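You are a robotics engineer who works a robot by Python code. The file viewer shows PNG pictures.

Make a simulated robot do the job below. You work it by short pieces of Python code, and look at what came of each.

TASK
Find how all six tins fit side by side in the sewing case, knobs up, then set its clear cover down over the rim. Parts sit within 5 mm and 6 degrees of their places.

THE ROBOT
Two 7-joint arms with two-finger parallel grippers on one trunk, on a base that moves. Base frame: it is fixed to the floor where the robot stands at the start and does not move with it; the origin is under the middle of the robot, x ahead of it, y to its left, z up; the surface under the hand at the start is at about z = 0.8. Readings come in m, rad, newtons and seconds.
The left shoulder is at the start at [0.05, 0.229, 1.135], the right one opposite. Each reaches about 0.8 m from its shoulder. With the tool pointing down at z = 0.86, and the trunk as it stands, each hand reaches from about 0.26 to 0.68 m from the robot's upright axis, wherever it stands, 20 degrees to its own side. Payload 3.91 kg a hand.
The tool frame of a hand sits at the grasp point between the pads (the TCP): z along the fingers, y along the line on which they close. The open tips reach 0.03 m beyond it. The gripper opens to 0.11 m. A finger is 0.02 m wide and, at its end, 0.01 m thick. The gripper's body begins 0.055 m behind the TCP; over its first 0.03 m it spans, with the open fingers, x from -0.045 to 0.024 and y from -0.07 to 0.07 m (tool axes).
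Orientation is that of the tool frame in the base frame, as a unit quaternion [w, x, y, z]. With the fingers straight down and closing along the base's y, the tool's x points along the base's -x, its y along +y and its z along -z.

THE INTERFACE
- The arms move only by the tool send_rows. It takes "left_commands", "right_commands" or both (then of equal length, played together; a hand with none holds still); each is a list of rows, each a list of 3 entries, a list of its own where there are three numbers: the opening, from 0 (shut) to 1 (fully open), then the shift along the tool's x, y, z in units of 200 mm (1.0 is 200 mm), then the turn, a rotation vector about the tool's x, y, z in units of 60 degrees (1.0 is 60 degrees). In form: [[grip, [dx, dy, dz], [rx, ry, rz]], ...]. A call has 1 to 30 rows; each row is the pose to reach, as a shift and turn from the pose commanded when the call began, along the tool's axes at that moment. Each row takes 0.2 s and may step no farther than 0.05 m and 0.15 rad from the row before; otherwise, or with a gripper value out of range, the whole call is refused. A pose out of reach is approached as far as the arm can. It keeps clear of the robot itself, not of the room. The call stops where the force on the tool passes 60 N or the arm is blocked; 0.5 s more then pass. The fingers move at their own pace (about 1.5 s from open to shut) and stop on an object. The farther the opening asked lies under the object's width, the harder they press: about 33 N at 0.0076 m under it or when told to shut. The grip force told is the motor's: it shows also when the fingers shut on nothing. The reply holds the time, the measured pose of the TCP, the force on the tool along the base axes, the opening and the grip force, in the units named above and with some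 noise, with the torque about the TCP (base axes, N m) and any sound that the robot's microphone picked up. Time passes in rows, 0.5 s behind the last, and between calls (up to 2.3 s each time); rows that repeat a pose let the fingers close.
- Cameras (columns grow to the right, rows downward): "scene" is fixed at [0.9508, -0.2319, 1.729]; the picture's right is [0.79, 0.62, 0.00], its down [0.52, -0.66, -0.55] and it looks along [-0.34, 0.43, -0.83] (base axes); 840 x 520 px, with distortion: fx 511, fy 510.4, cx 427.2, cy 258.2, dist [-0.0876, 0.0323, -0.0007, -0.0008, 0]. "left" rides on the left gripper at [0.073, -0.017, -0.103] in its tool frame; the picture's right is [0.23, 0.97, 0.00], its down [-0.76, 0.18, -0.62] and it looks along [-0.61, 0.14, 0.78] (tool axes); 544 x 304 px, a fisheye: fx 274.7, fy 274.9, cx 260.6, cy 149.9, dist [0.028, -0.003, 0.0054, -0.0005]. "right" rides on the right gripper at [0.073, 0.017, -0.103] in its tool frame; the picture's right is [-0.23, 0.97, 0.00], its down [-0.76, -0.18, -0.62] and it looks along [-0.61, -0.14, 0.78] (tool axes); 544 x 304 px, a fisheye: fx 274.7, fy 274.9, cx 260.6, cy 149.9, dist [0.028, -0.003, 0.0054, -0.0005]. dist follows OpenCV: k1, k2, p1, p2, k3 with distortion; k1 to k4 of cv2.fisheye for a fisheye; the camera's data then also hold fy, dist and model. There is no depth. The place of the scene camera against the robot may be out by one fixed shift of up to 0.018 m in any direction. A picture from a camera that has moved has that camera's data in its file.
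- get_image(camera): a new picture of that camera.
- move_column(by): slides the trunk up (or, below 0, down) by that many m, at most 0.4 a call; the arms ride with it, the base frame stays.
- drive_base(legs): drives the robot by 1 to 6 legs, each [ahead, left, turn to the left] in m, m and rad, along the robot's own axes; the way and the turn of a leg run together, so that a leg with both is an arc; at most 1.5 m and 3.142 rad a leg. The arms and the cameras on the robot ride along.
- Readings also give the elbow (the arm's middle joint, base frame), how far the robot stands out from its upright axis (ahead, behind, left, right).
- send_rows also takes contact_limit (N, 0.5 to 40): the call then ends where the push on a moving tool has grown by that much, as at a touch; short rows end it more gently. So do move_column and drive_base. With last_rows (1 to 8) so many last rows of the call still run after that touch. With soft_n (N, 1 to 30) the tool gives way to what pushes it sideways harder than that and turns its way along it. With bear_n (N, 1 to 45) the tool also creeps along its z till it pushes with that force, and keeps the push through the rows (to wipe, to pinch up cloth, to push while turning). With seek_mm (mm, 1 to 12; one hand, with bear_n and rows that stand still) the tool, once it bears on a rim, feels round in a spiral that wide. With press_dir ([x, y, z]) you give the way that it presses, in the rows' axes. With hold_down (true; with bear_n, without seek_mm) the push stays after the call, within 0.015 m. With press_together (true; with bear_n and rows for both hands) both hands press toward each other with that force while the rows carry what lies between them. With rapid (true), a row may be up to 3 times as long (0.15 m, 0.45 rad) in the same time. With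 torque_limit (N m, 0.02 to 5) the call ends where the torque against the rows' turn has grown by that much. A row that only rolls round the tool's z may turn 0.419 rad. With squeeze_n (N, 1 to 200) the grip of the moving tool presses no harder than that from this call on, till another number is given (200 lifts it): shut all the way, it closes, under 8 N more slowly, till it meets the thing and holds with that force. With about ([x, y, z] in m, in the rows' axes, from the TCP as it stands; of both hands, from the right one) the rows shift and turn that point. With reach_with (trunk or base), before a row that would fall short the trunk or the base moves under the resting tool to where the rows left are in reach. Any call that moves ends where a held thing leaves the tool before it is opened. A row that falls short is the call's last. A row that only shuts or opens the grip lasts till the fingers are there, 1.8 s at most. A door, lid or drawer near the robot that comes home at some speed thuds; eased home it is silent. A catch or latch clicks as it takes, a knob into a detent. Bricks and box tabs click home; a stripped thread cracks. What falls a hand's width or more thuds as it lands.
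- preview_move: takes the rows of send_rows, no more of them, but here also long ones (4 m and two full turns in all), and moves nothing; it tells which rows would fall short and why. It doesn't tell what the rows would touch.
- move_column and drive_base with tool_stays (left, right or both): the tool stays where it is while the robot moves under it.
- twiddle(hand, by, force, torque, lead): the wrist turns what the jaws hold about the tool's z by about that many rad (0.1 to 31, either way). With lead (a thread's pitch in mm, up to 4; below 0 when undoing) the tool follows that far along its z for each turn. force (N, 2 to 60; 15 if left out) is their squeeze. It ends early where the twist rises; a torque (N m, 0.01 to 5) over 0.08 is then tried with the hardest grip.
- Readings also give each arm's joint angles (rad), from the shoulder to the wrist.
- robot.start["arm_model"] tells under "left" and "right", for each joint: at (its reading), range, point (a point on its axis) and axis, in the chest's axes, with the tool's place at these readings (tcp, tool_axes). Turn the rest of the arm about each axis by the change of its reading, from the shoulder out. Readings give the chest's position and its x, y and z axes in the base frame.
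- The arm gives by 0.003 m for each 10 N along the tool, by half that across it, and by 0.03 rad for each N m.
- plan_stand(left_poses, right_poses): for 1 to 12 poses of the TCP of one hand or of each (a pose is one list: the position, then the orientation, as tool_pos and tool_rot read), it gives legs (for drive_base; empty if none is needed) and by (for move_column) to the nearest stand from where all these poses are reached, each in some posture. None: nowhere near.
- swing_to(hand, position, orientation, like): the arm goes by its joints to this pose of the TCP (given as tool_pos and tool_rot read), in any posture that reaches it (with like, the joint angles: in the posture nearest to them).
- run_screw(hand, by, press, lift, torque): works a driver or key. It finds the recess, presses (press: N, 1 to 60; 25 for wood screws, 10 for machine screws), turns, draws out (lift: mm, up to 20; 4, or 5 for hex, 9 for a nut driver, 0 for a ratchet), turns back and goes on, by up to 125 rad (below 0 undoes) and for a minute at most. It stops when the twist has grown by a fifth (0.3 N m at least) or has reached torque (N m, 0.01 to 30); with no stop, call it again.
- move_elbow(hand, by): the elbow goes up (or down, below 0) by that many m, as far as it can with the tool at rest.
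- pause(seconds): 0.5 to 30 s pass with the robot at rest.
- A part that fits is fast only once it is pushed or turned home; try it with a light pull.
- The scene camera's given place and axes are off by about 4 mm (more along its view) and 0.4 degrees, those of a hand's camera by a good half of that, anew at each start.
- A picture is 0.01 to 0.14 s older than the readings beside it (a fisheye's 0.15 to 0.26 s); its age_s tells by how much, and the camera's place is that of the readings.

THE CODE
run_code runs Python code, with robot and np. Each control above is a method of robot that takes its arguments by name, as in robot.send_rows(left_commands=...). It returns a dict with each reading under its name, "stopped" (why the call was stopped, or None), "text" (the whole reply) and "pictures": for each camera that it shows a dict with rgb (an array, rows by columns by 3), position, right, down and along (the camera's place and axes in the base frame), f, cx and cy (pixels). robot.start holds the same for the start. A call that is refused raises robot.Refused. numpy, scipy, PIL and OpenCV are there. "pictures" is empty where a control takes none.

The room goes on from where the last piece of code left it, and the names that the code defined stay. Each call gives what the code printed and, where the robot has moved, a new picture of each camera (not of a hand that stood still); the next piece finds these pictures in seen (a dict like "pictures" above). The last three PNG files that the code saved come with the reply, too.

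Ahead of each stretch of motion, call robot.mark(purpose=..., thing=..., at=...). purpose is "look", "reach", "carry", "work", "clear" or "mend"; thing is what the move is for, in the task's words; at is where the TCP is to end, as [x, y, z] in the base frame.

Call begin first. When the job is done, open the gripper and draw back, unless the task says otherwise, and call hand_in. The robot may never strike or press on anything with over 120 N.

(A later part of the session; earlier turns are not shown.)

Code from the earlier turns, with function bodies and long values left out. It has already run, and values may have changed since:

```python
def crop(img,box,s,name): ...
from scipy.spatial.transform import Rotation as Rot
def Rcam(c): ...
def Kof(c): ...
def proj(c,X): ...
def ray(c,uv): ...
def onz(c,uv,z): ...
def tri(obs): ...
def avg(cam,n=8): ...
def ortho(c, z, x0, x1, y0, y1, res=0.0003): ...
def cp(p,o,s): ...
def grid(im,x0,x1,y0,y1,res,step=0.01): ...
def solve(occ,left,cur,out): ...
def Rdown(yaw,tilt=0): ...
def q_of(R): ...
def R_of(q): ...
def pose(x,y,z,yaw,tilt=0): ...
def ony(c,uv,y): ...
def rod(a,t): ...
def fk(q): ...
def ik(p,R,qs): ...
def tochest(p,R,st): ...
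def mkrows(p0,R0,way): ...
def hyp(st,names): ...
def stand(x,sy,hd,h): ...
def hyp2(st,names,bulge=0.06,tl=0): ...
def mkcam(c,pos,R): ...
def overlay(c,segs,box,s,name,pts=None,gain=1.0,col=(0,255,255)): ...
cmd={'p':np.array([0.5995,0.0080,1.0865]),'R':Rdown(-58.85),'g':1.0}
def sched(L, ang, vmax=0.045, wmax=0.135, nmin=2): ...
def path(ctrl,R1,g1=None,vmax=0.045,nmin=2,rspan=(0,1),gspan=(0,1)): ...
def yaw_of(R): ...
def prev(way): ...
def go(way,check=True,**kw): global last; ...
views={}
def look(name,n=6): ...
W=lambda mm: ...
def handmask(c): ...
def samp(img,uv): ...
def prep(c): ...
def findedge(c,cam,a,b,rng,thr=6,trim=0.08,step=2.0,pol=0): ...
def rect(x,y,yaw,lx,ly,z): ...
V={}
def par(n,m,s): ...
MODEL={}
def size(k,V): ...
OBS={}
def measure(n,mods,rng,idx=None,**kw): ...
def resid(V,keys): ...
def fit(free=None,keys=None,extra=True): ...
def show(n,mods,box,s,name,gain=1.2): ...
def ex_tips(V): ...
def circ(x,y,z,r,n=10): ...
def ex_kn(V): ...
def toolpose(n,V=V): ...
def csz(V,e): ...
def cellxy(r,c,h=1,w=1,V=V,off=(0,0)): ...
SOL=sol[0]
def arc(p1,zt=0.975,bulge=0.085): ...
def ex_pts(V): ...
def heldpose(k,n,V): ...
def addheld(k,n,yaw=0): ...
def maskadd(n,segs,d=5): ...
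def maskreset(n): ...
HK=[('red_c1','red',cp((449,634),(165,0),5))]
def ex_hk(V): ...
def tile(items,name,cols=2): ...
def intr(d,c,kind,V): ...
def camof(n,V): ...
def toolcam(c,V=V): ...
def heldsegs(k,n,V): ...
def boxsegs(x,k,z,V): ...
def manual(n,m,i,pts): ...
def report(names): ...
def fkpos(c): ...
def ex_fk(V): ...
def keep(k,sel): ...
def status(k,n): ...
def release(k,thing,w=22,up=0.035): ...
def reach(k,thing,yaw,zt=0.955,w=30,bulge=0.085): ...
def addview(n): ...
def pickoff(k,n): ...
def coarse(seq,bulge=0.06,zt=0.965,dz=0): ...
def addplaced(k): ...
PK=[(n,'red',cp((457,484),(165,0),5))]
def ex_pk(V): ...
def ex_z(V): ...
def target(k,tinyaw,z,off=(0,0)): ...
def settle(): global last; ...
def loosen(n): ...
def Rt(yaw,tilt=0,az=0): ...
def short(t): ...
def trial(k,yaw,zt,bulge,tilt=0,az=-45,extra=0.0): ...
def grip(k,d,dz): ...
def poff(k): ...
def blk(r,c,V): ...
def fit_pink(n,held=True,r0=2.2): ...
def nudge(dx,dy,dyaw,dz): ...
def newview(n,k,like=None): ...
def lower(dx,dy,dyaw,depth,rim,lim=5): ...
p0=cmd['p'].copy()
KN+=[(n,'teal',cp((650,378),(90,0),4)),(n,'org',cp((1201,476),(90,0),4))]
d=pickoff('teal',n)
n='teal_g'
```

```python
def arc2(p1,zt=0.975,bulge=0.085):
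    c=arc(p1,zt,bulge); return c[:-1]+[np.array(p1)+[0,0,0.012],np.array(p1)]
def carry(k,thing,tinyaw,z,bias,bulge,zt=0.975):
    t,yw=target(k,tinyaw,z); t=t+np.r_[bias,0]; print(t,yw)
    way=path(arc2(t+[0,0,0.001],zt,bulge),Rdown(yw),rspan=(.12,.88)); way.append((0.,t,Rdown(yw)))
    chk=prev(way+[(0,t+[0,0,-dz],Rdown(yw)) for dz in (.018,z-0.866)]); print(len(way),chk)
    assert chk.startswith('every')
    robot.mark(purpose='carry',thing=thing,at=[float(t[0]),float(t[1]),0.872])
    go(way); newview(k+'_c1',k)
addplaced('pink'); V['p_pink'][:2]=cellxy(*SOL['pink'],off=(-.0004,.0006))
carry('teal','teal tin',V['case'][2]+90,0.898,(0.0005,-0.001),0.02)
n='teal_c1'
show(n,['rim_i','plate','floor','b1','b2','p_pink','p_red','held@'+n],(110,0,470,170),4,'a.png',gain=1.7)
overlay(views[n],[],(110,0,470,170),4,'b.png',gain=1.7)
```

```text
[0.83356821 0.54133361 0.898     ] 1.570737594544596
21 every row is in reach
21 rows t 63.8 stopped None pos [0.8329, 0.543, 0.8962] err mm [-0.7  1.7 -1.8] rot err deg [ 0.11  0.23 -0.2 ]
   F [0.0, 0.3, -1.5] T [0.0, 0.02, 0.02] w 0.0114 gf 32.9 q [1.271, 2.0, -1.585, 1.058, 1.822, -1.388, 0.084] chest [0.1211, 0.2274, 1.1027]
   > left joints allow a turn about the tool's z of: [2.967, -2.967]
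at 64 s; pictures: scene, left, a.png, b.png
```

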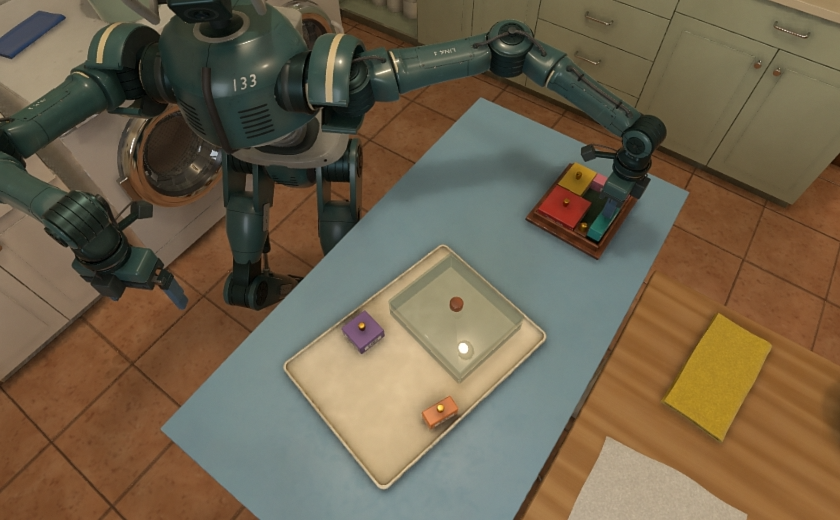

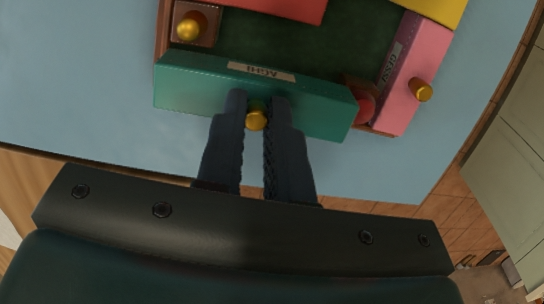

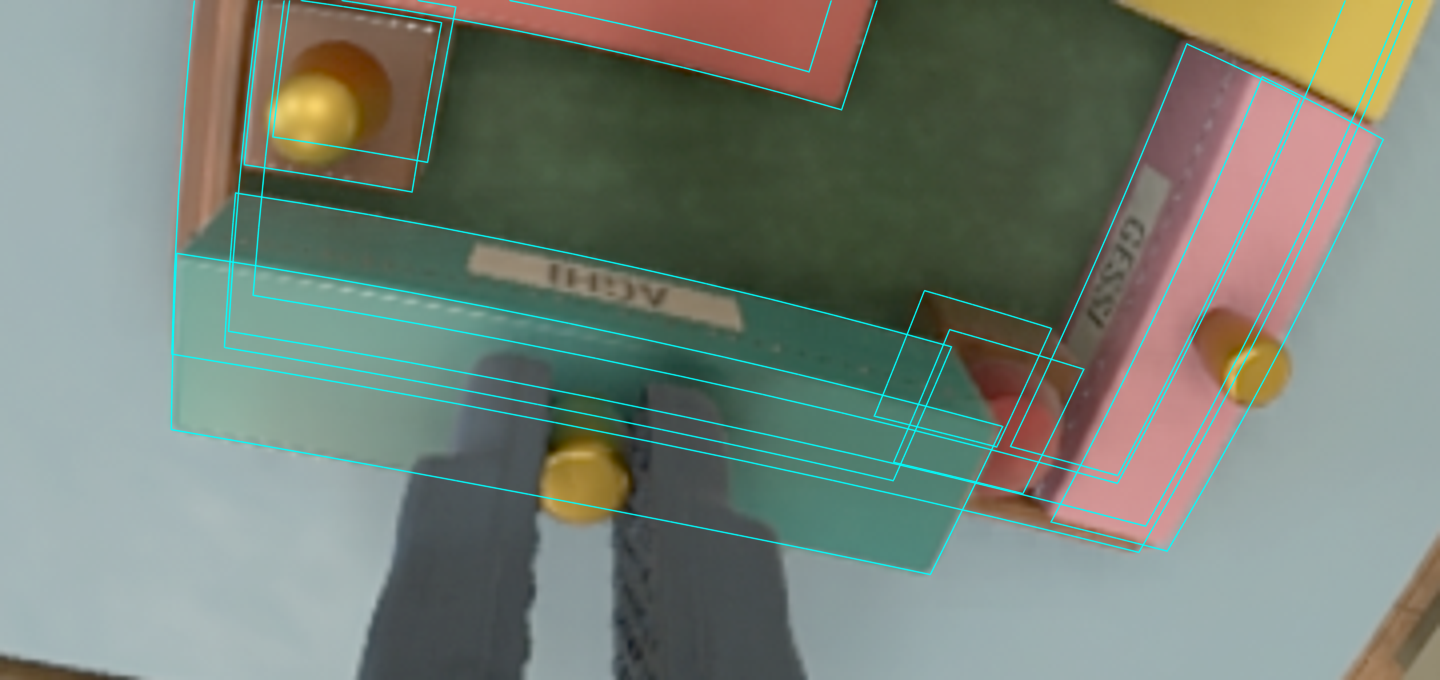

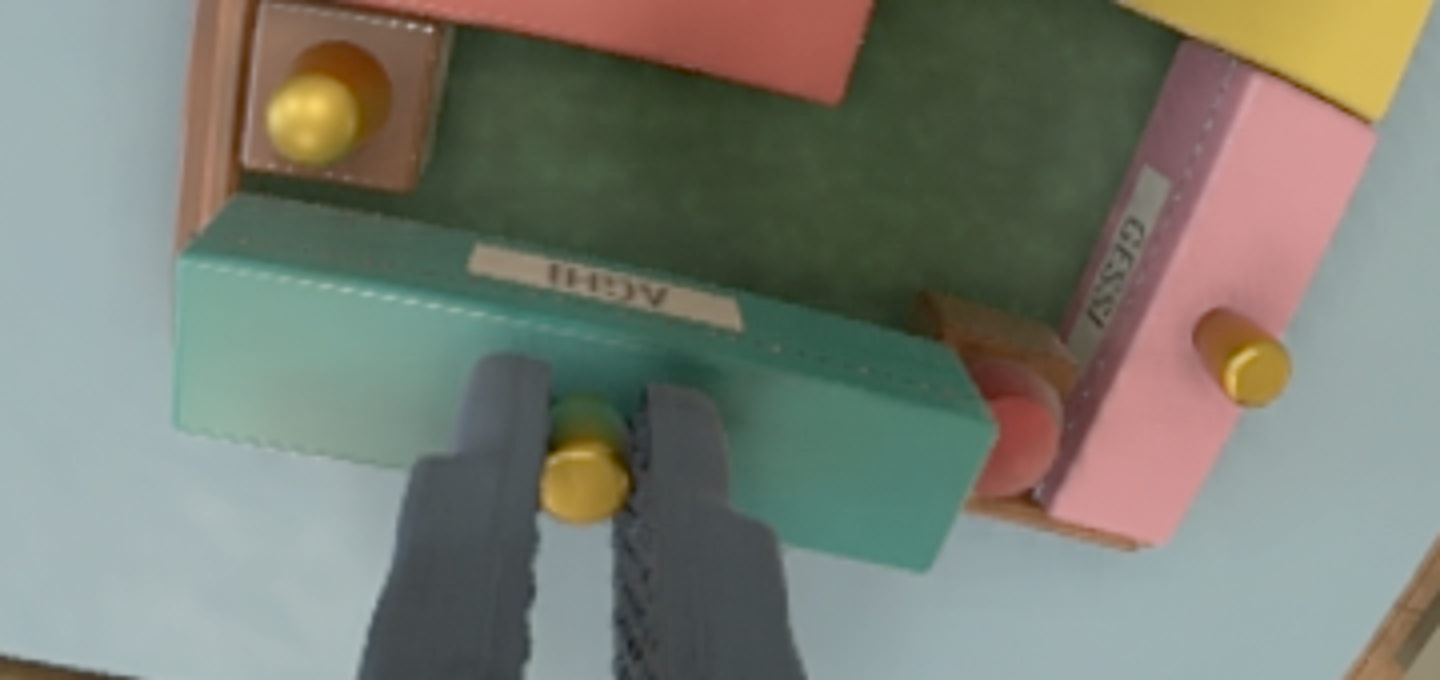

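```python
n='teal_c1'; o=(110,0)
PK.append((n,'pink',cp((1259,373),o,4))); HK.append((n,'teal',cp((584,484),o,4)))
def fit_teal(n,held=True,r0=2.2):
  for rng in (r0,1.6,1.2):
    maskreset(n)
    if held: measure(n,['held@'+n],min(rng,1.5),idx=[0,2,3,5],trim=.06); keep((n,'held@'+n,5),lambda t:abs(t-.5)>.2); keep((n,'held@'+n,3),lambda t:abs(t-.5)>.2)
    maskadd(n,MODEL['held@'+n](V),5)
    measure(n,['p_yel'],rng,idx=[1,2]); measure(n,['p_red'],rng,idx=[1,2]); measure(n,['p_pink'],rng,idx=[2,4]); keep((n,'p_pink',2),lambda t:abs(t-.45)>.17); keep((n,'p_pink',4),lambda t:t>.4)
    measure(n,['plate'],min(2.5,rng),idx=[3],trim=.02); measure(n,['rim_o'],min(2,rng),idx=[2],trim=.02);  measure(n,['b2'],min(2,rng),idx=[2])
    sd=fit(['v_'+n]+(['h_teal','p_pink'] if held else []),[k for k in OBS if k[0]==n or (held and k[0]=='teal_g')],extra=held)
  print({k[1:]:round(float(np.median(r)),2) for k,r in resid(V,[k for k in OBS if k[0]==n]).items()})
  report(['v_'+n,'h_teal']); print('vis-cmd',((toolpose(n)[0]-cmd['p'])*1000).round(1),'fk-cmd',((fkpos(views[n])-cmd['p'])*1000).round(1),'tool z',toolpose(n)[1].apply([0,0,-1]).round(4))
  show(n,['rim_i','plate','b1','b2','p_pink','p_red','held@'+n],(110,0,490,170),4,'a.png',gain=1.7)
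  return status('teal',n)
fit_teal(n); poff('pink')
```

```text
{('held@teal_c1', 0): -0.19, ('held@teal_c1', 2): -0.25, ('held@teal_c1', 3): 0.1, ('held@teal_c1', 5): 0.2, ('p_yel', 1): 0.03, ('p_yel', 2): 0.42, ('p_red', 1): -0.31, ('p_red', 2): -0.63, ('p_pink', 2): 0.1, ('p_pink', 4): 0.11, ('plate', 3): -0.4, ('b2', 2): 0.34}
v_teal_c1 [-0.0004  0.0003  0.001  -0.0011  0.0002 -0.0004] 
h_teal [-0.0008 -0.0001 -0.0324  0.4583  0.3853 89.8597] [0.0002 0.0001 0.0002 0.3473 0.3193 0.1976]
vis-cmd [-1.   2.2 -0.5] fk-cmd [-1.   3.3 -3.6] tool z [8.e-04 3.e-04 1.e+00]
teal bottom off (case axes, mm) [-0.59  0.92] yaw off -0.34 up [0.0087 0.0072 0.9999] over rim 9.7 over floor 25.8
pink placed off [-1.53  0.13] 0.19
at 64 s; pictures: a.png
```

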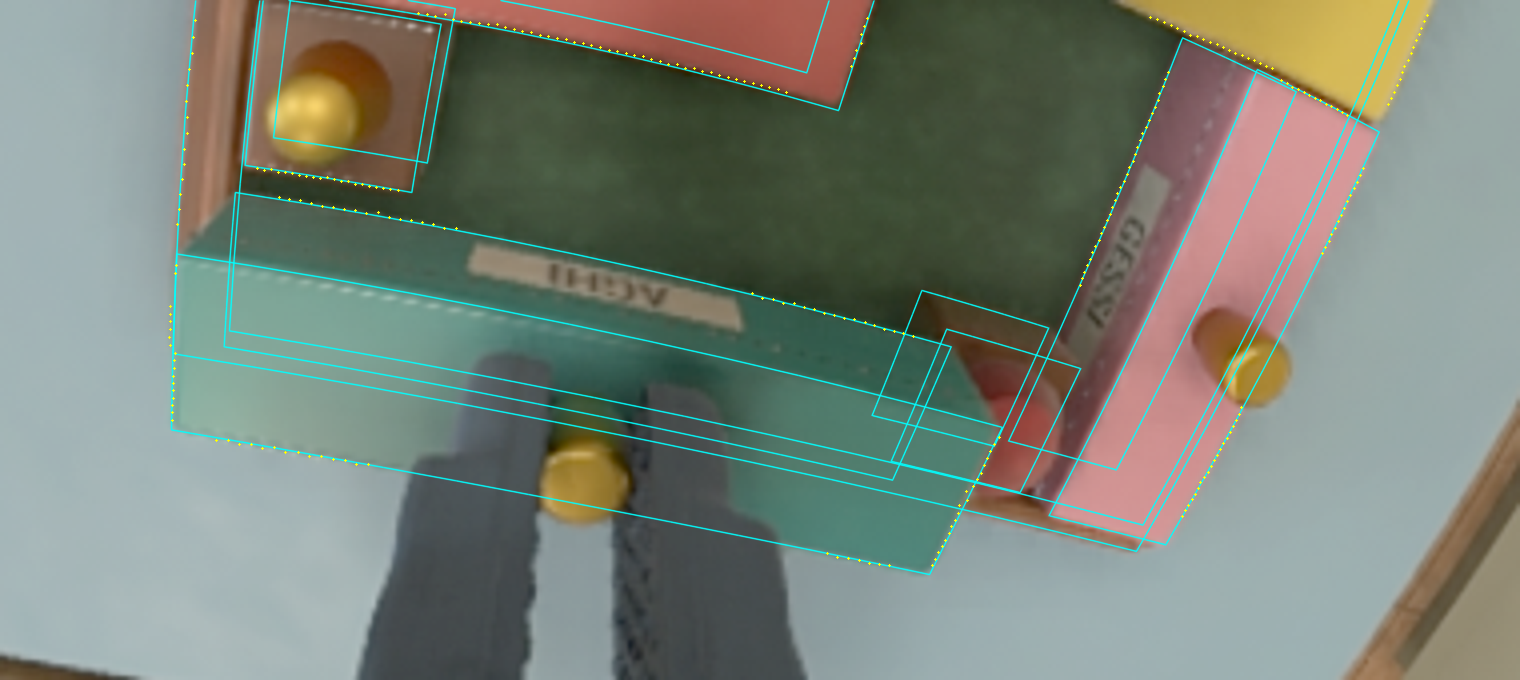

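```python
def lower(dx,dy,dyaw,depth,rim,lim=5,slow=0.004):
    p0=cmd['p'].copy(); R=Rot.from_euler('z',dyaw,degrees=True)*cmd['R']
    zs=[min(0.0045,max(0.0006,(rim-0.002)*0.7))]
    while zs[-1]<depth-1e-6: zs.append(min(depth,zs[-1]+(0.003 if zs[-1]<rim+slow else 0.0045)))
    return go([(cmd['g'],p0+[dx,dy,-z],R) for z in zs],contact_limit=lim)
r=lower(-0.0002,-0.0003,0.3,0.0238,0.008)
n='teal_c2'; newview(n,'teal'); V['v_'+n][:3]=[-.0004,0,0.0005]; fit_teal(n,False,2.5)
```

```text
7 rows t 65.6 stopped None pos [0.8341, 0.543, 0.8735] err mm [ 0.7  2.  -0.7] rot err deg [-0.    0.23 -0.04]
   F [1.0, 0.9, -0.9] T [0.04, -0.03, 0.02] w 0.0114 gf 32.8 q [1.293, 1.979, -1.669, 1.044, 1.848, -1.328, 0.086] chest [0.1211, 0.2273, 1.1027]
   > left joints allow a turn about the tool's z of: [2.967, -2.967]
{('p_yel', 1): 0.08, ('p_yel', 2): 0.68, ('p_red', 1): -0.28, ('p_red', 2): -0.26, ('p_pink', 2): 0.01, ('p_pink', 4): -0.0, ('plate', 3): -0.23, ('rim_o', 2): 0.1}
v_teal_c2 [-0.0007  0.0011  0.0008 -0.0028 -0.0002  0.0018] 
h_teal [-0.0008 -0.0001 -0.0324  0.4583  0.3853 89.8597] [0.0002 0.0001 0.0002 0.3473 0.3193 0.1976]
vis-cmd [-0.1  2.6 -0.8] fk-cmd [ 0.3  3.3 -2.3] tool z [3.2e-03 7.0e-04 1.0e+00]
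teal bottom off (case axes, mm) [-0.05  0.96] yaw off 0.3 up [0.011  0.0077 0.9999] over rim -14.3 over floor 1.7
at 66 s; pictures: scene, left, a.png
```

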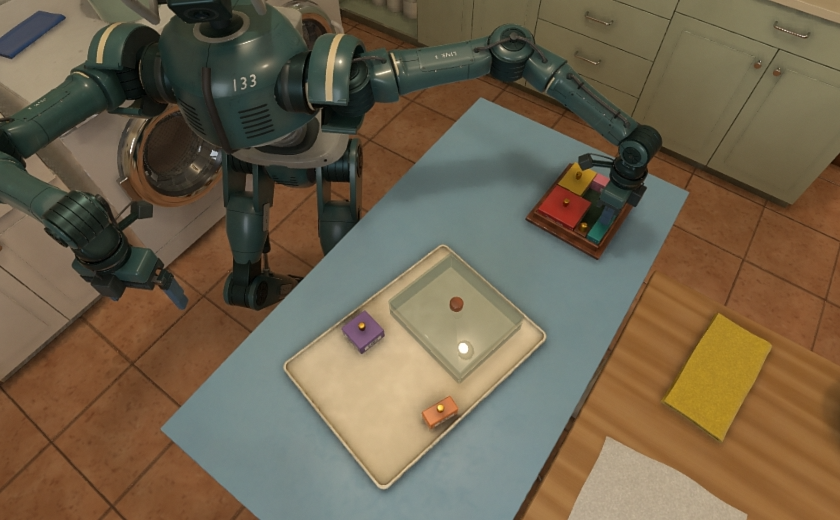

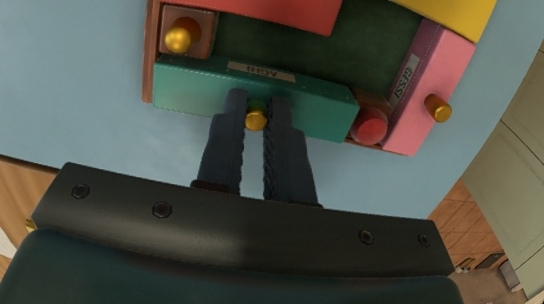

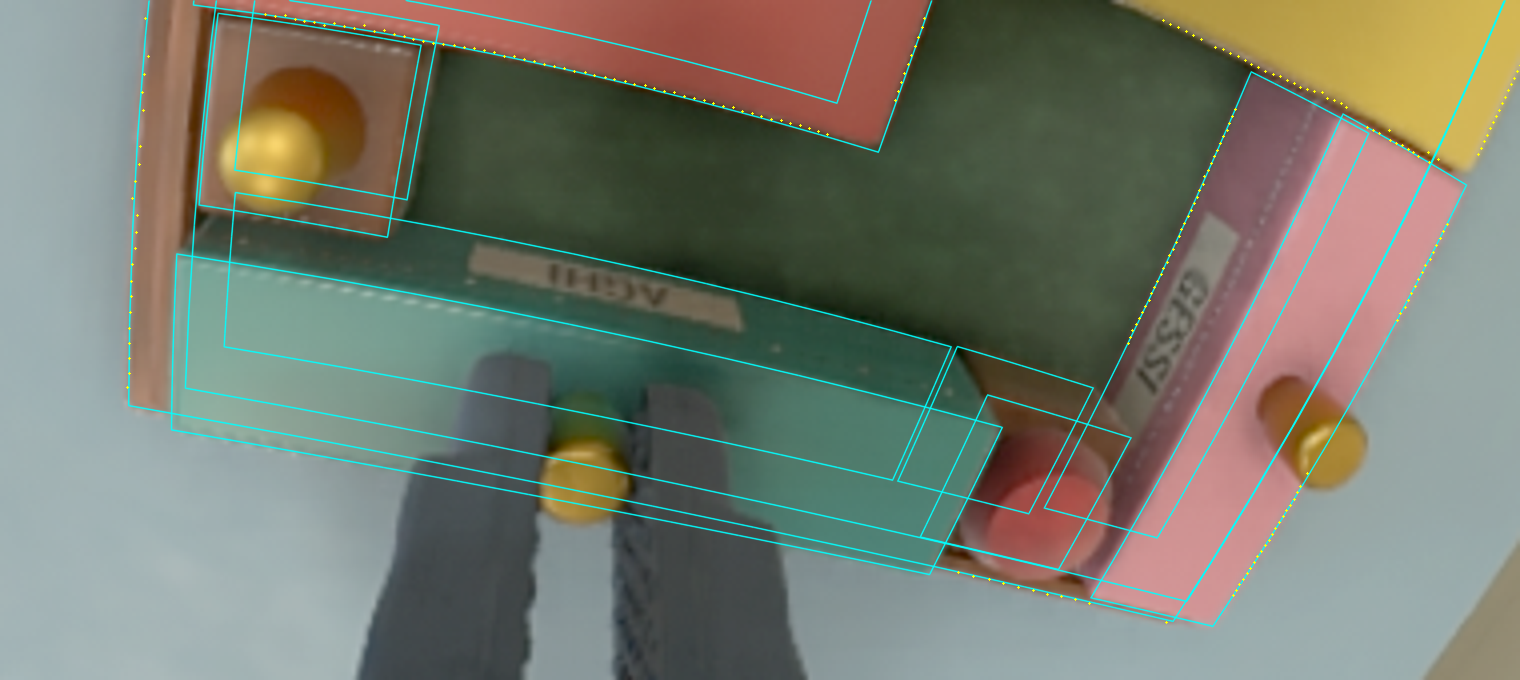

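```python
p0=cmd['p'].copy(); R=Rot.from_euler('z',-0.15,degrees=True)*cmd['R']
r=go([(0,p0+[0.0010,-0.0003,-0.0003],R),(0,p0+[0.0010,-0.0003,-0.0013],R)],contact_limit=8)
release('teal','teal tin')
ok=[(zt,b) for zt,b in ((0.955,0.05),(0.945,0.05),(0.965,0.05)) if trial('pur',-9.2,zt,b,extra=0.005)[1]=='ok']; print(ok)
reach('pur','purple tin',-9.2,zt=ok[0][0],bulge=ok[0][1])
n='pur_h'; loosen(n); show(n,['pur'],(150,0,530,260),4,'a.png')
```

```text
2 rows t 66.3 stopped None pos [0.8346, 0.5426, 0.8724] err mm [ 0.2  1.9 -0.5] rot err deg [-0.    0.23  0.11]
   F [-0.4, -0.8, -1.5] T [-0.03, -0.02, 0.05] w 0.0114 gf 32.7 q [1.295, 1.977, -1.674, 1.042, 1.85, -1.325, 0.086] chest [0.1211, 0.2273, 1.1027]
   > left joints allow a turn about the tool's z of: [2.967, -2.967]
4 rows t 67.8 stopped None pos [0.8356, 0.5438, 0.9093] err mm [1.2 3.1 1.4] rot err deg [-0.11 -0.    0.11]
   F [-0.7, -0.2, -0.4] T [0.01, -0.02, 0.01] w 0.0225 gf 0.0 q [1.253, 2.004, -1.538, 1.051, 1.815, -1.417, 0.093] chest [0.1211, 0.2273, 1.1027]
   > left joints allow a turn about the tool's z of: [2.967, -2.967]
[(0.955, 0.05), (0.945, 0.05), (0.965, 0.05)]
17 rows t 71.7 stopped None pos [0.588, 0.0261, 0.8941] err mm [-1.9  1.2 -0.9] rot err deg [ 0.23 -0.02 -0.2 ]
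   F [0.0, -0.5, 0.3] T [0.02, -0.02, -0.03] w 0.0283 gf 0.0 q [1.15, 1.114, -1.126, 1.976, 1.428, -1.702, 1.679] chest [0.121, 0.2273, 1.1024]
   > left joints allow a turn about the tool's z of: [4.538, -1.222]
at 72 s; pictures: scene, left, a.png
```

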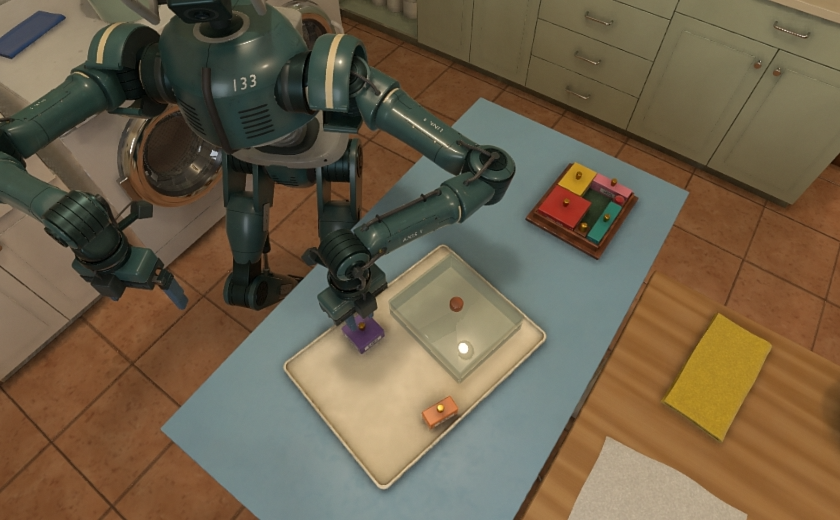

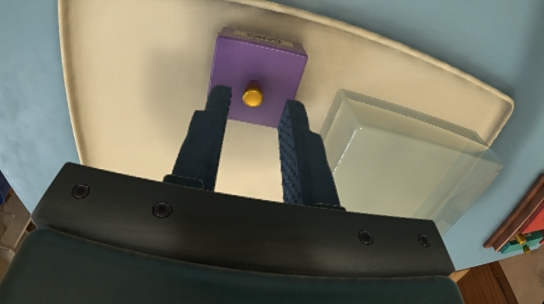

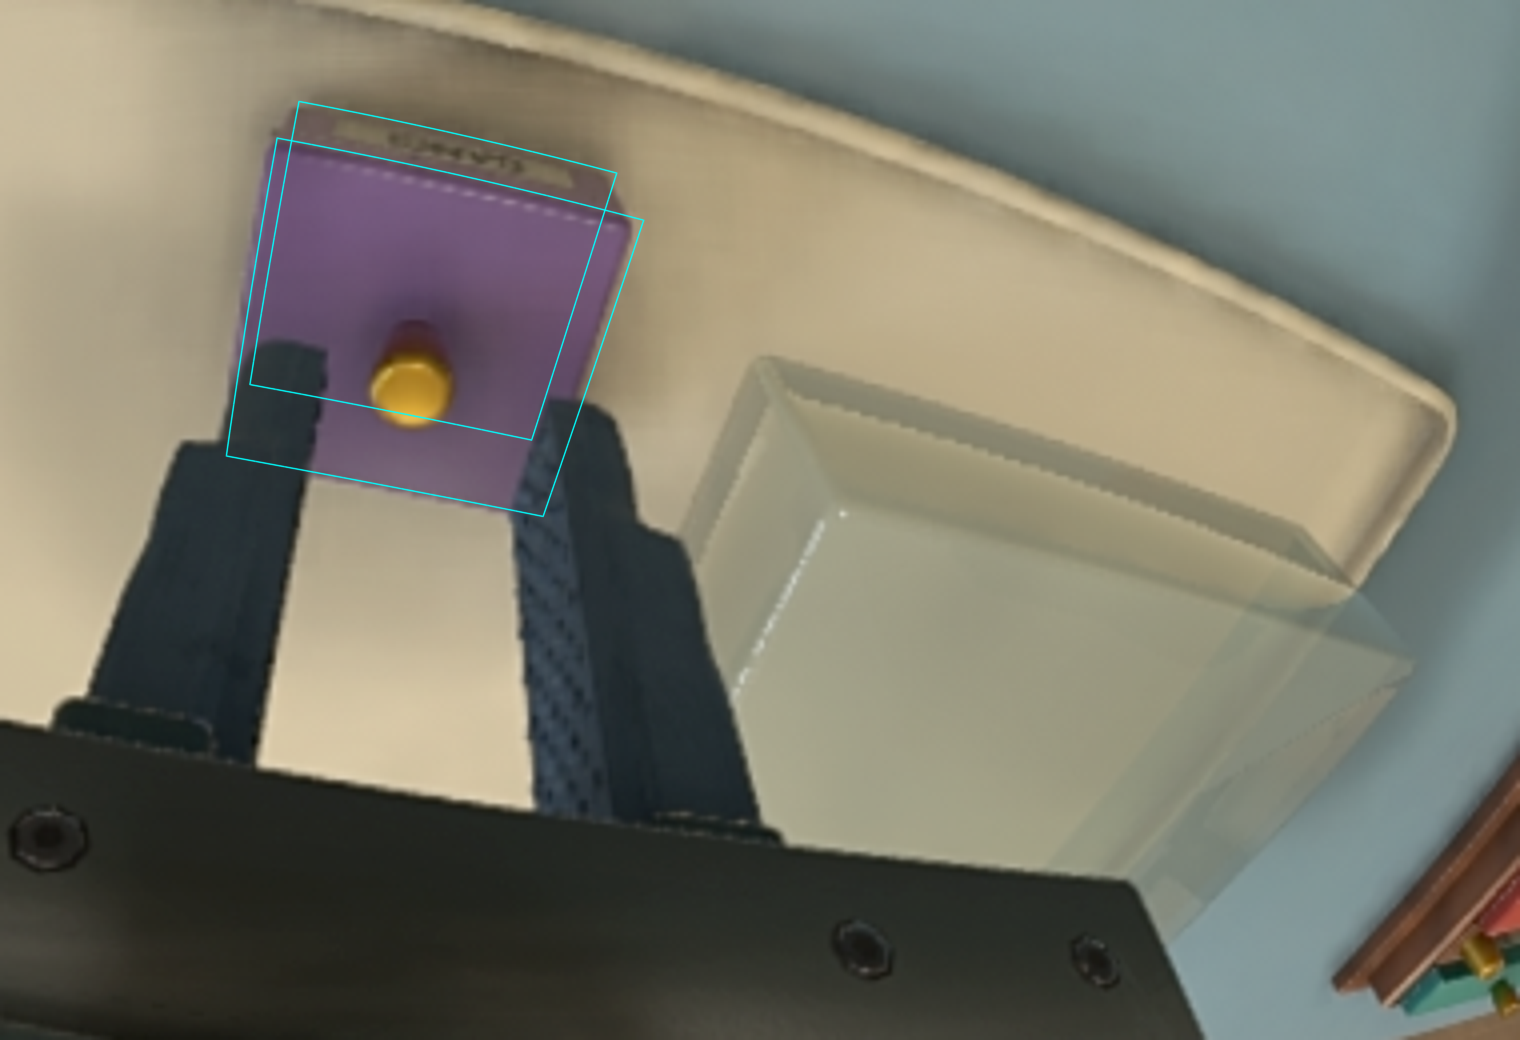

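```python
KN+=[(n,'pur',cp((411,392),(150,0),4))]
sd=fit(['v_'+n],[])
for rng in (1.8,1.2):
    measure(n,['pur'],rng,idx=[1,2,3,4]); sd=fit(['v_'+n],[k for k in OBS if k[0]==n])
report(['v_'+n]); d=pickoff('pur',n)
assert np.hypot(*d[:2])<0.005
grip('pur',d*0.85,-0.031)
n='pur_g'; addheld('pur',n); V['h_pur'][:]=[0,0,-.032,0,0,0]
for rng in (3,1.8,1.2):
    measure(n,['held@'+n],rng,idx=[1,2,3]+([4] if rng<2 else []),trim=.06); sd=fit(['h_pur'],[k for k in OBS if k[0]==n],extra=False)
report(['h_pur']); show(n,['held@'+n],(140,20,380,180),5,'b.png',gain=1.3)
cs=camof('sc0',V); cq=camof('pur_h',V)
print('cover top near-right',tri([(cs,cp((86,402),(375,235),6)),(cq,cp((835,505),(150,0),4))]))
print('cover top near-left',tri([(cs,cp((457,105),(375,235),6)),(cq,cp((1416,664),(150,0),4))]))
print('cover bottom near-right',tri([(cs,cp((92,468),(375,235),6)),(cq,cp((757,354),(150,0),4))]))
print('knob',tri([(cs,cp((489,408),(375,235),6)),(camof('l1',V),cp((1065,73),(150,0),4)),(camof('red_h',V),(467,230))]))
```

```text
v_pur_h [-0.0008  0.0013 -0.0002 -0.     -0.0001  0.0001] [0.0003 0.0003 0.0004 0.0015 0.0015 0.0015]
move by [  2.   -1.8 -30.4] tool yaw -9.19 vis-cmd [-2.   1.8 -0. ] fk-cmd [-1.8  2.7 -1.7]
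4 rows t 73.2 stopped None pos [0.59, 0.0263, 0.864] err mm [-1.6  3.   0. ] rot err deg [-0.14 -0.33 -0.2 ]
   F [0.0, -0.1, 0.0] T [-0.02, -0.04, 0.03] w 0.0114 gf 32.9 q [1.089, 1.11, -1.152, 1.962, 1.365, -1.628, 1.669] chest [0.1211, 0.2273, 1.1023]
   > left joints allow a turn about the tool's z of: [4.538, -1.396]
h_pur [-0.0007 -0.0003 -0.03   -0.0342  0.0499  0.0133] [0.0002 0.0001 0.0003 0.3877 0.3766 0.2623]
cover top near-right (array([0.60082811, 0.09288899, 0.85541863]), [array([ 0.1, -0.2]), array([-0.7, -0.1])])
cover top near-left (array([0.62576969, 0.2561323 , 0.85852705]), [array([-0. , -0.2]), array([-0.4,  0. ])])
cover bottom near-right (array([0.59879129, 0.09278716, 0.80518603]), [array([-0.2,  0.2]), array([0.7, 0.2])])
knob (array([0.70960738, 0.16027935, 0.87913653]), [array([ 0.1, -0.3]), array([-0.5, -1.2]), array([-1.2,  1.1])])
at 73 s; pictures: scene, left, b.png
```

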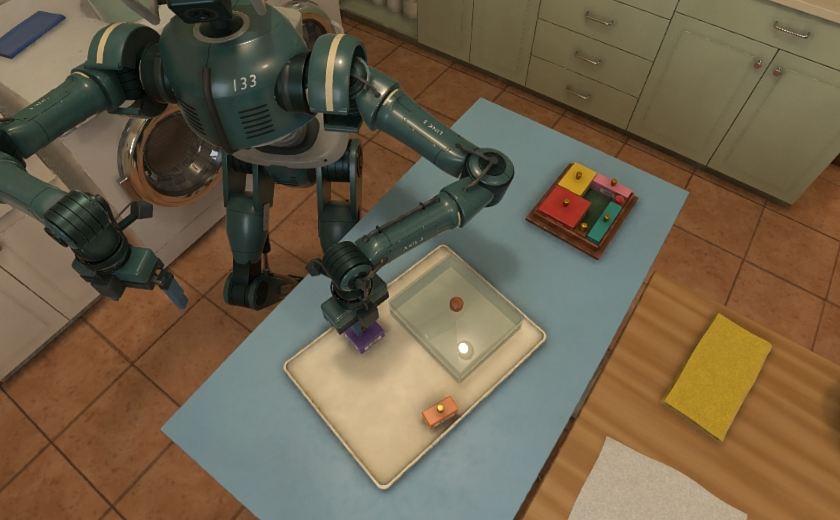

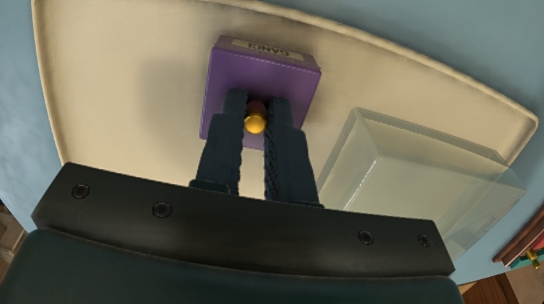

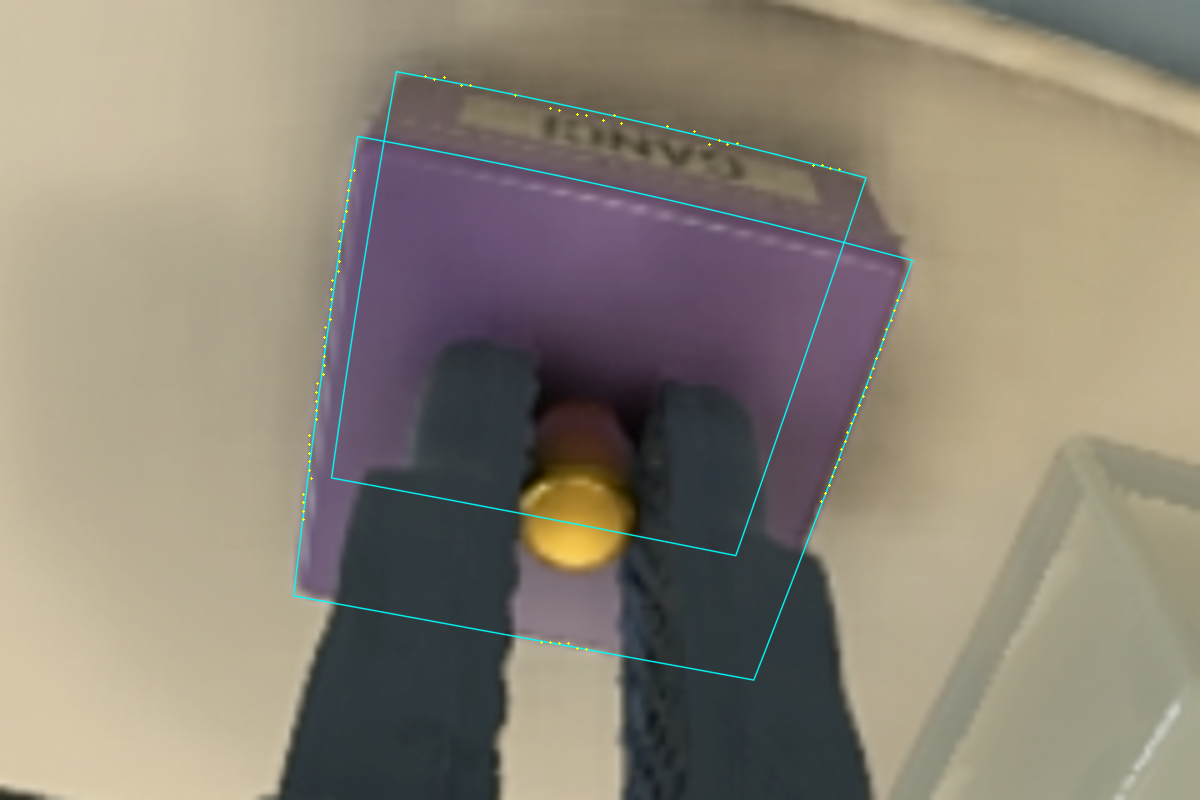

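```python
addplaced('teal'); V['p_teal'][:2]=cellxy(*SOL['teal'],off=(.0006,.0007))
carry('pur','purple tin',V['case'][2],0.9015,(0.0005,-0.0015),0.07)
n='pur_c1'
show(n,['plate','b1','b2','p_pink','p_red','p_yel','p_teal','held@'+n],(60,0,420,190),4,'a.png',gain=1.7)
overlay(views[n],[],(60,0,420,190),4,'b.png',gain=1.7)
```

```text
[0.78677834 0.59957491 0.9015    ] 1.5235129420419289
21 every row is in reach
21 rows t 77.9 stopped None pos [0.7859, 0.6009, 0.9003] err mm [-0.9  1.3 -1.2] rot err deg [-0.11 -0.   -0.15]
   F [0.9, 0.2, -0.9] T [0.0, -0.02, -0.01] w 0.0114 gf 33.2 q [1.41, 2.18, -1.635, 1.145, 1.738, -1.433, 0.002] chest [0.1211, 0.2273, 1.1028]
   > left joints allow a turn about the tool's z of: [2.967, -2.967]
at 78 s; pictures: scene, left, a.png, b.png
```

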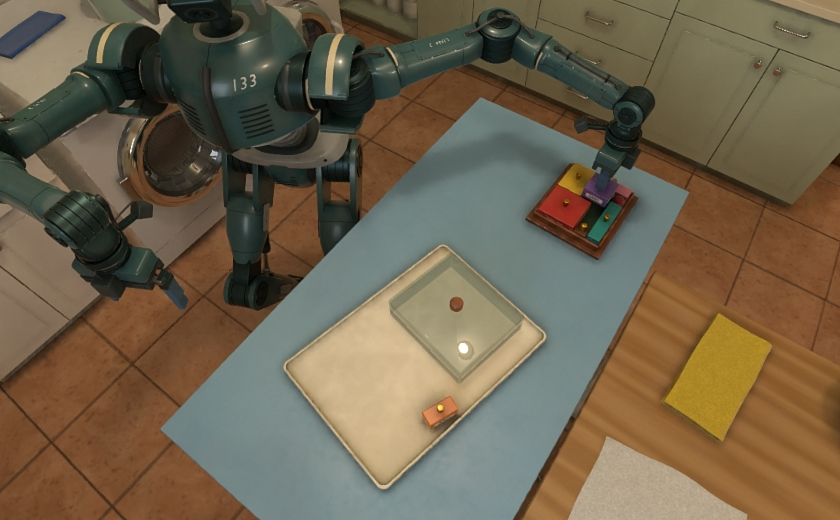

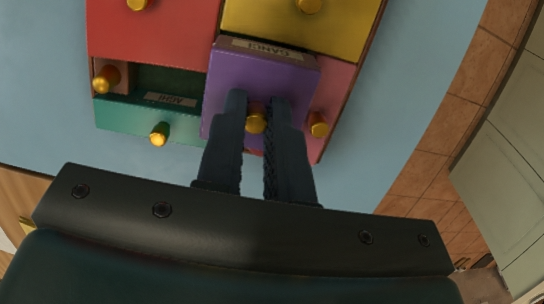

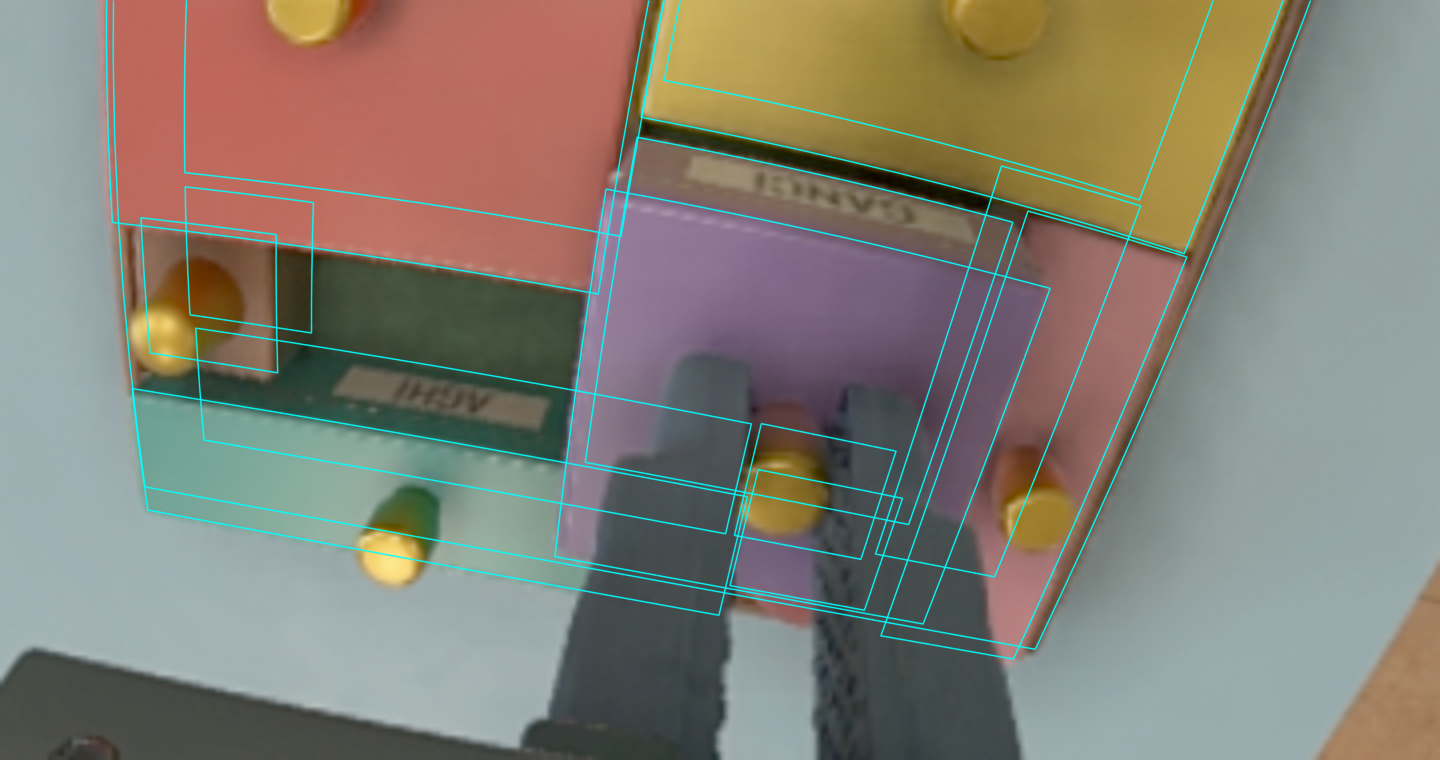

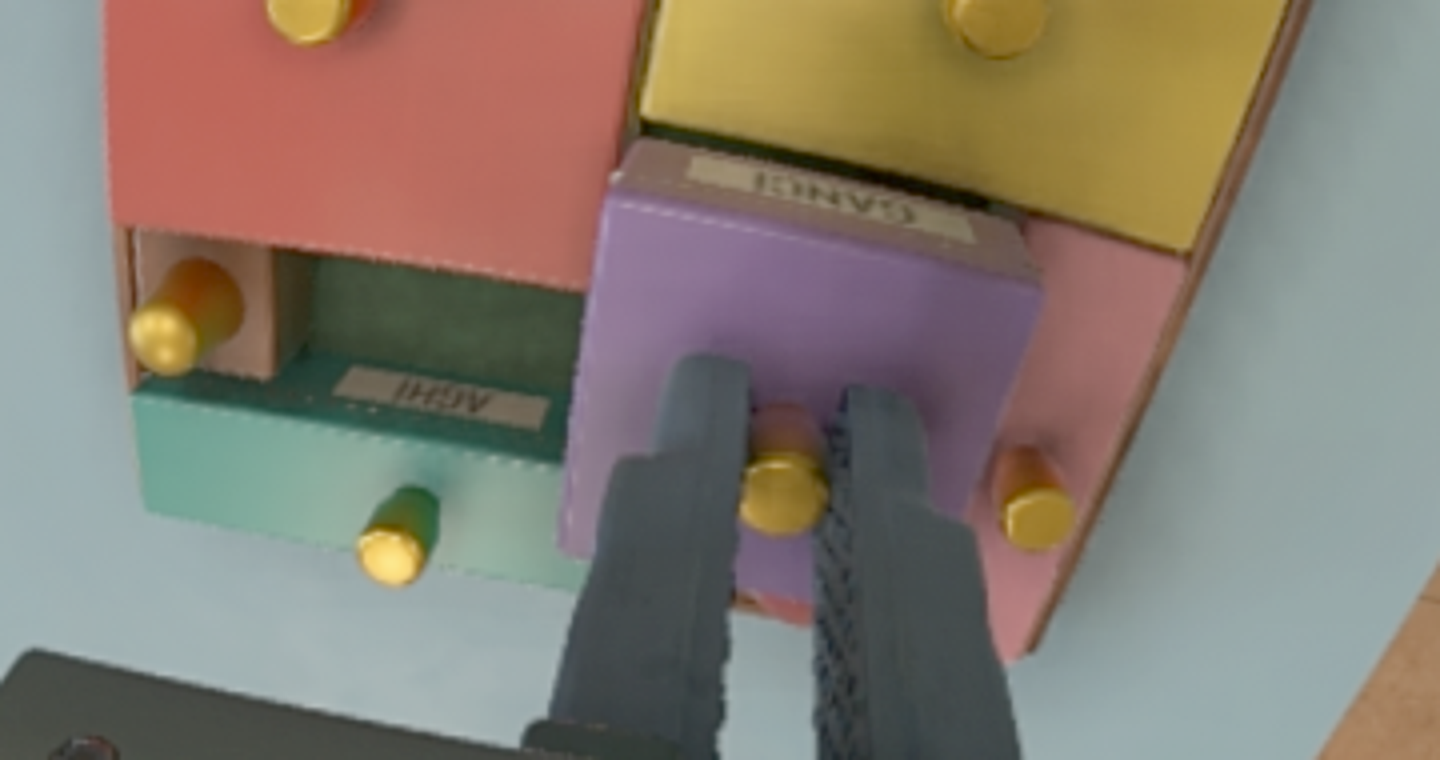

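```python
n='pur_c1'; o=(60,0)
PK+=[(n,'pink',cp((1038,518),o,4)),(n,'teal',cp((391,560),o,4))]; HK.append((n,'pur',cp((783,497),o,4)))
def fit_pur(n,held=True,r0=2.2):
  for rng in (r0,1.6,1.2):
    maskreset(n)
    if held: measure(n,['held@'+n],min(rng,1.5),idx=[1,2,3,4],trim=.06)
    maskadd(n,MODEL['held@'+n](V),3)
    measure(n,['p_yel'],rng,idx=[1,2,3]); measure(n,['p_red'],rng,idx=[2,3]); measure(n,['p_teal'],rng,idx=[0,3]); keep((n,'p_teal',3),lambda t:abs(t-.45)>.1)
    measure(n,['plate'],min(2,rng),idx=[1],trim=.02)
    sd=fit(['v_'+n]+(['h_pur','p_teal'] if held else []),[k for k in OBS if k[0]==n],extra=held)
  print({k[1:]:round(float(np.median(r)),2) for k,r in resid(V,[k for k in OBS if k[0]==n]).items()})
  report(['v_'+n,'h_pur']); print('vis-cmd',((toolpose(n)[0]-cmd['p'])*1000).round(1),'fk-cmd',((fkpos(views[n])-cmd['p'])*1000).round(1),'tool z',toolpose(n)[1].apply([0,0,-1]).round(4))
  overlay(camof(n,V),sum([MODEL[m](V)[:4] for m in ['plate','p_pink','p_red','p_yel','p_teal']],[])+MODEL['held@'+n](V),(50,0,430,190),4,'a.png',pts=[p for k,o in OBS.items() if k[0]==n for p in o[1]],gain=1.7)
  return status('pur',n)
fit_pur(n); poff('teal'); print(ex_pk(V).round(1))
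```

```text
{('held@pur_c1', 1): -0.24, ('held@pur_c1', 2): -0.21, ('held@pur_c1', 3): 0.23, ('held@pur_c1', 4): 0.11, ('p_yel', 1): 0.25, ('p_yel', 2): -0.2, ('p_yel', 3): 0.3, ('p_red', 2): 0.15, ('p_red', 3): -0.31, ('p_teal', 0): -0.1, ('p_teal', 3): -0.11, ('plate', 1): -0.1}
v_pur_c1 [ 0.0001  0.0003 -0.0009 -0.0017 -0.0007 -0.0004] 
h_pur [-0.0008 -0.0003 -0.0298 -0.3197  0.2822  0.1433] [0.0002 0.0001 0.0003 0.3877 0.3766 0.2623]
vis-cmd [-1.   1.3 -1.9] fk-cmd [-1.6  2.3 -2.7] tool z [0.0013 0.0025 1.    ]
pur bottom off (case axes, mm) [-0.76 -0.75] yaw off 0.02 up [0.006  0.0082 0.9999] over rim 14.6 over floor 30.6
teal placed off [1.56 0.41] -0.67
[-0.2  0.3  2.3 -1.3 -0.9 -1.6 -0.2  0.   1.2 -1.1  0.8 -0.4]
at 78 s; pictures: a.png
```

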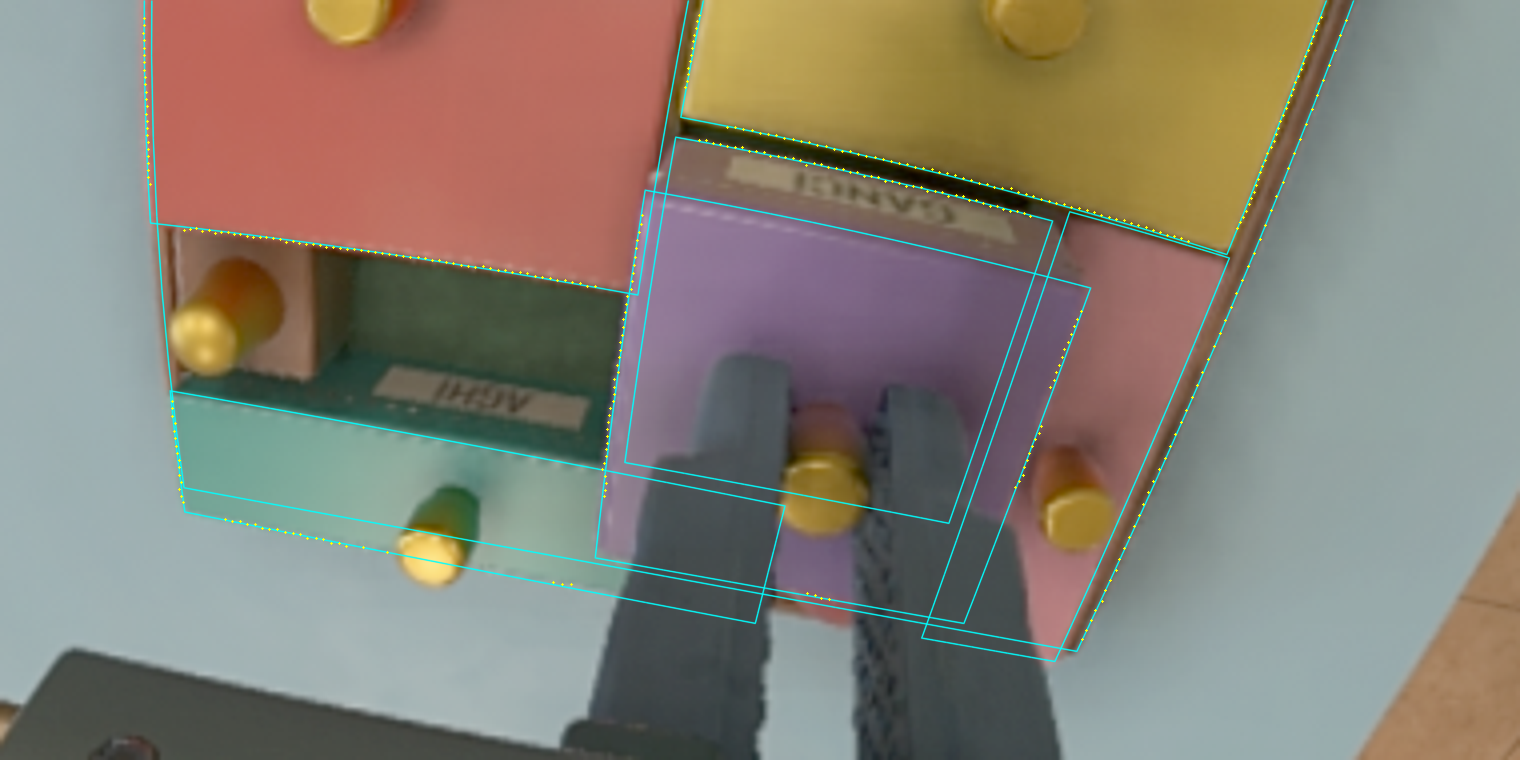

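```python
r=lower(0.0004,0.0008,0,0.0303,0.004)
n='pur_c2'; newview(n,'pur'); V['v_'+n][:3]=[0,0,0]; fit_pur(n,False,2.8)
```

```text
9 rows t 79.6 stopped stopped in row 6 (left hand): the force on the tool changed by as much as was asked; the commanded pose now lies on the row's line, as far along as the tool got pos [0.788, 0.6011, 0.8899] err mm [ 0.8  0.7 18.7] rot err deg [-0.11 -0.   -0.15]
   F [0.2, -0.3, -0.9] T [0.0, 0.03, 0.01] w 0.0114 gf 33.1 q [1.429, 2.166, -1.672, 1.127, 1.74, -1.41, -0.003] chest [0.1212, 0.2274, 1.1028]
   > left joints allow a turn about the tool's z of: [2.967, -2.967]
   > stopped in row 6 (left hand): the force on the tool changed by as much as was asked; the commanded pose now lies on the row's line, as far along as the tool got
{('p_yel', 1): 0.11, ('p_yel', 3): 0.28, ('p_red', 3): -0.34, ('p_teal', 0): 0.03, ('p_teal', 3): -0.01, ('plate', 1): -0.01, ('p_yel', 2): -0.1, ('p_red', 2): 0.13}
v_pur_c2 [-0.0019 -0.0003 -0.0018 -0.0014 -0.     -0.0007] 
h_pur [-0.0008 -0.0003 -0.0298 -0.3197  0.2822  0.1433] [0.0002 0.0001 0.0003 0.3877 0.3766 0.2623]
vis-cmd [ 0.2 -0.4 17. ] fk-cmd [ 0.6  2.  16.6] tool z [7.0e-04 2.7e-03 1.0e+00]
pur bottom off (case axes, mm) [ 0.85 -1.71] yaw off -0.02 up [0.0055 0.0084 0.9999] over rim 3.2 over floor 19.2
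at 80 s; pictures: scene, left, a.png
```

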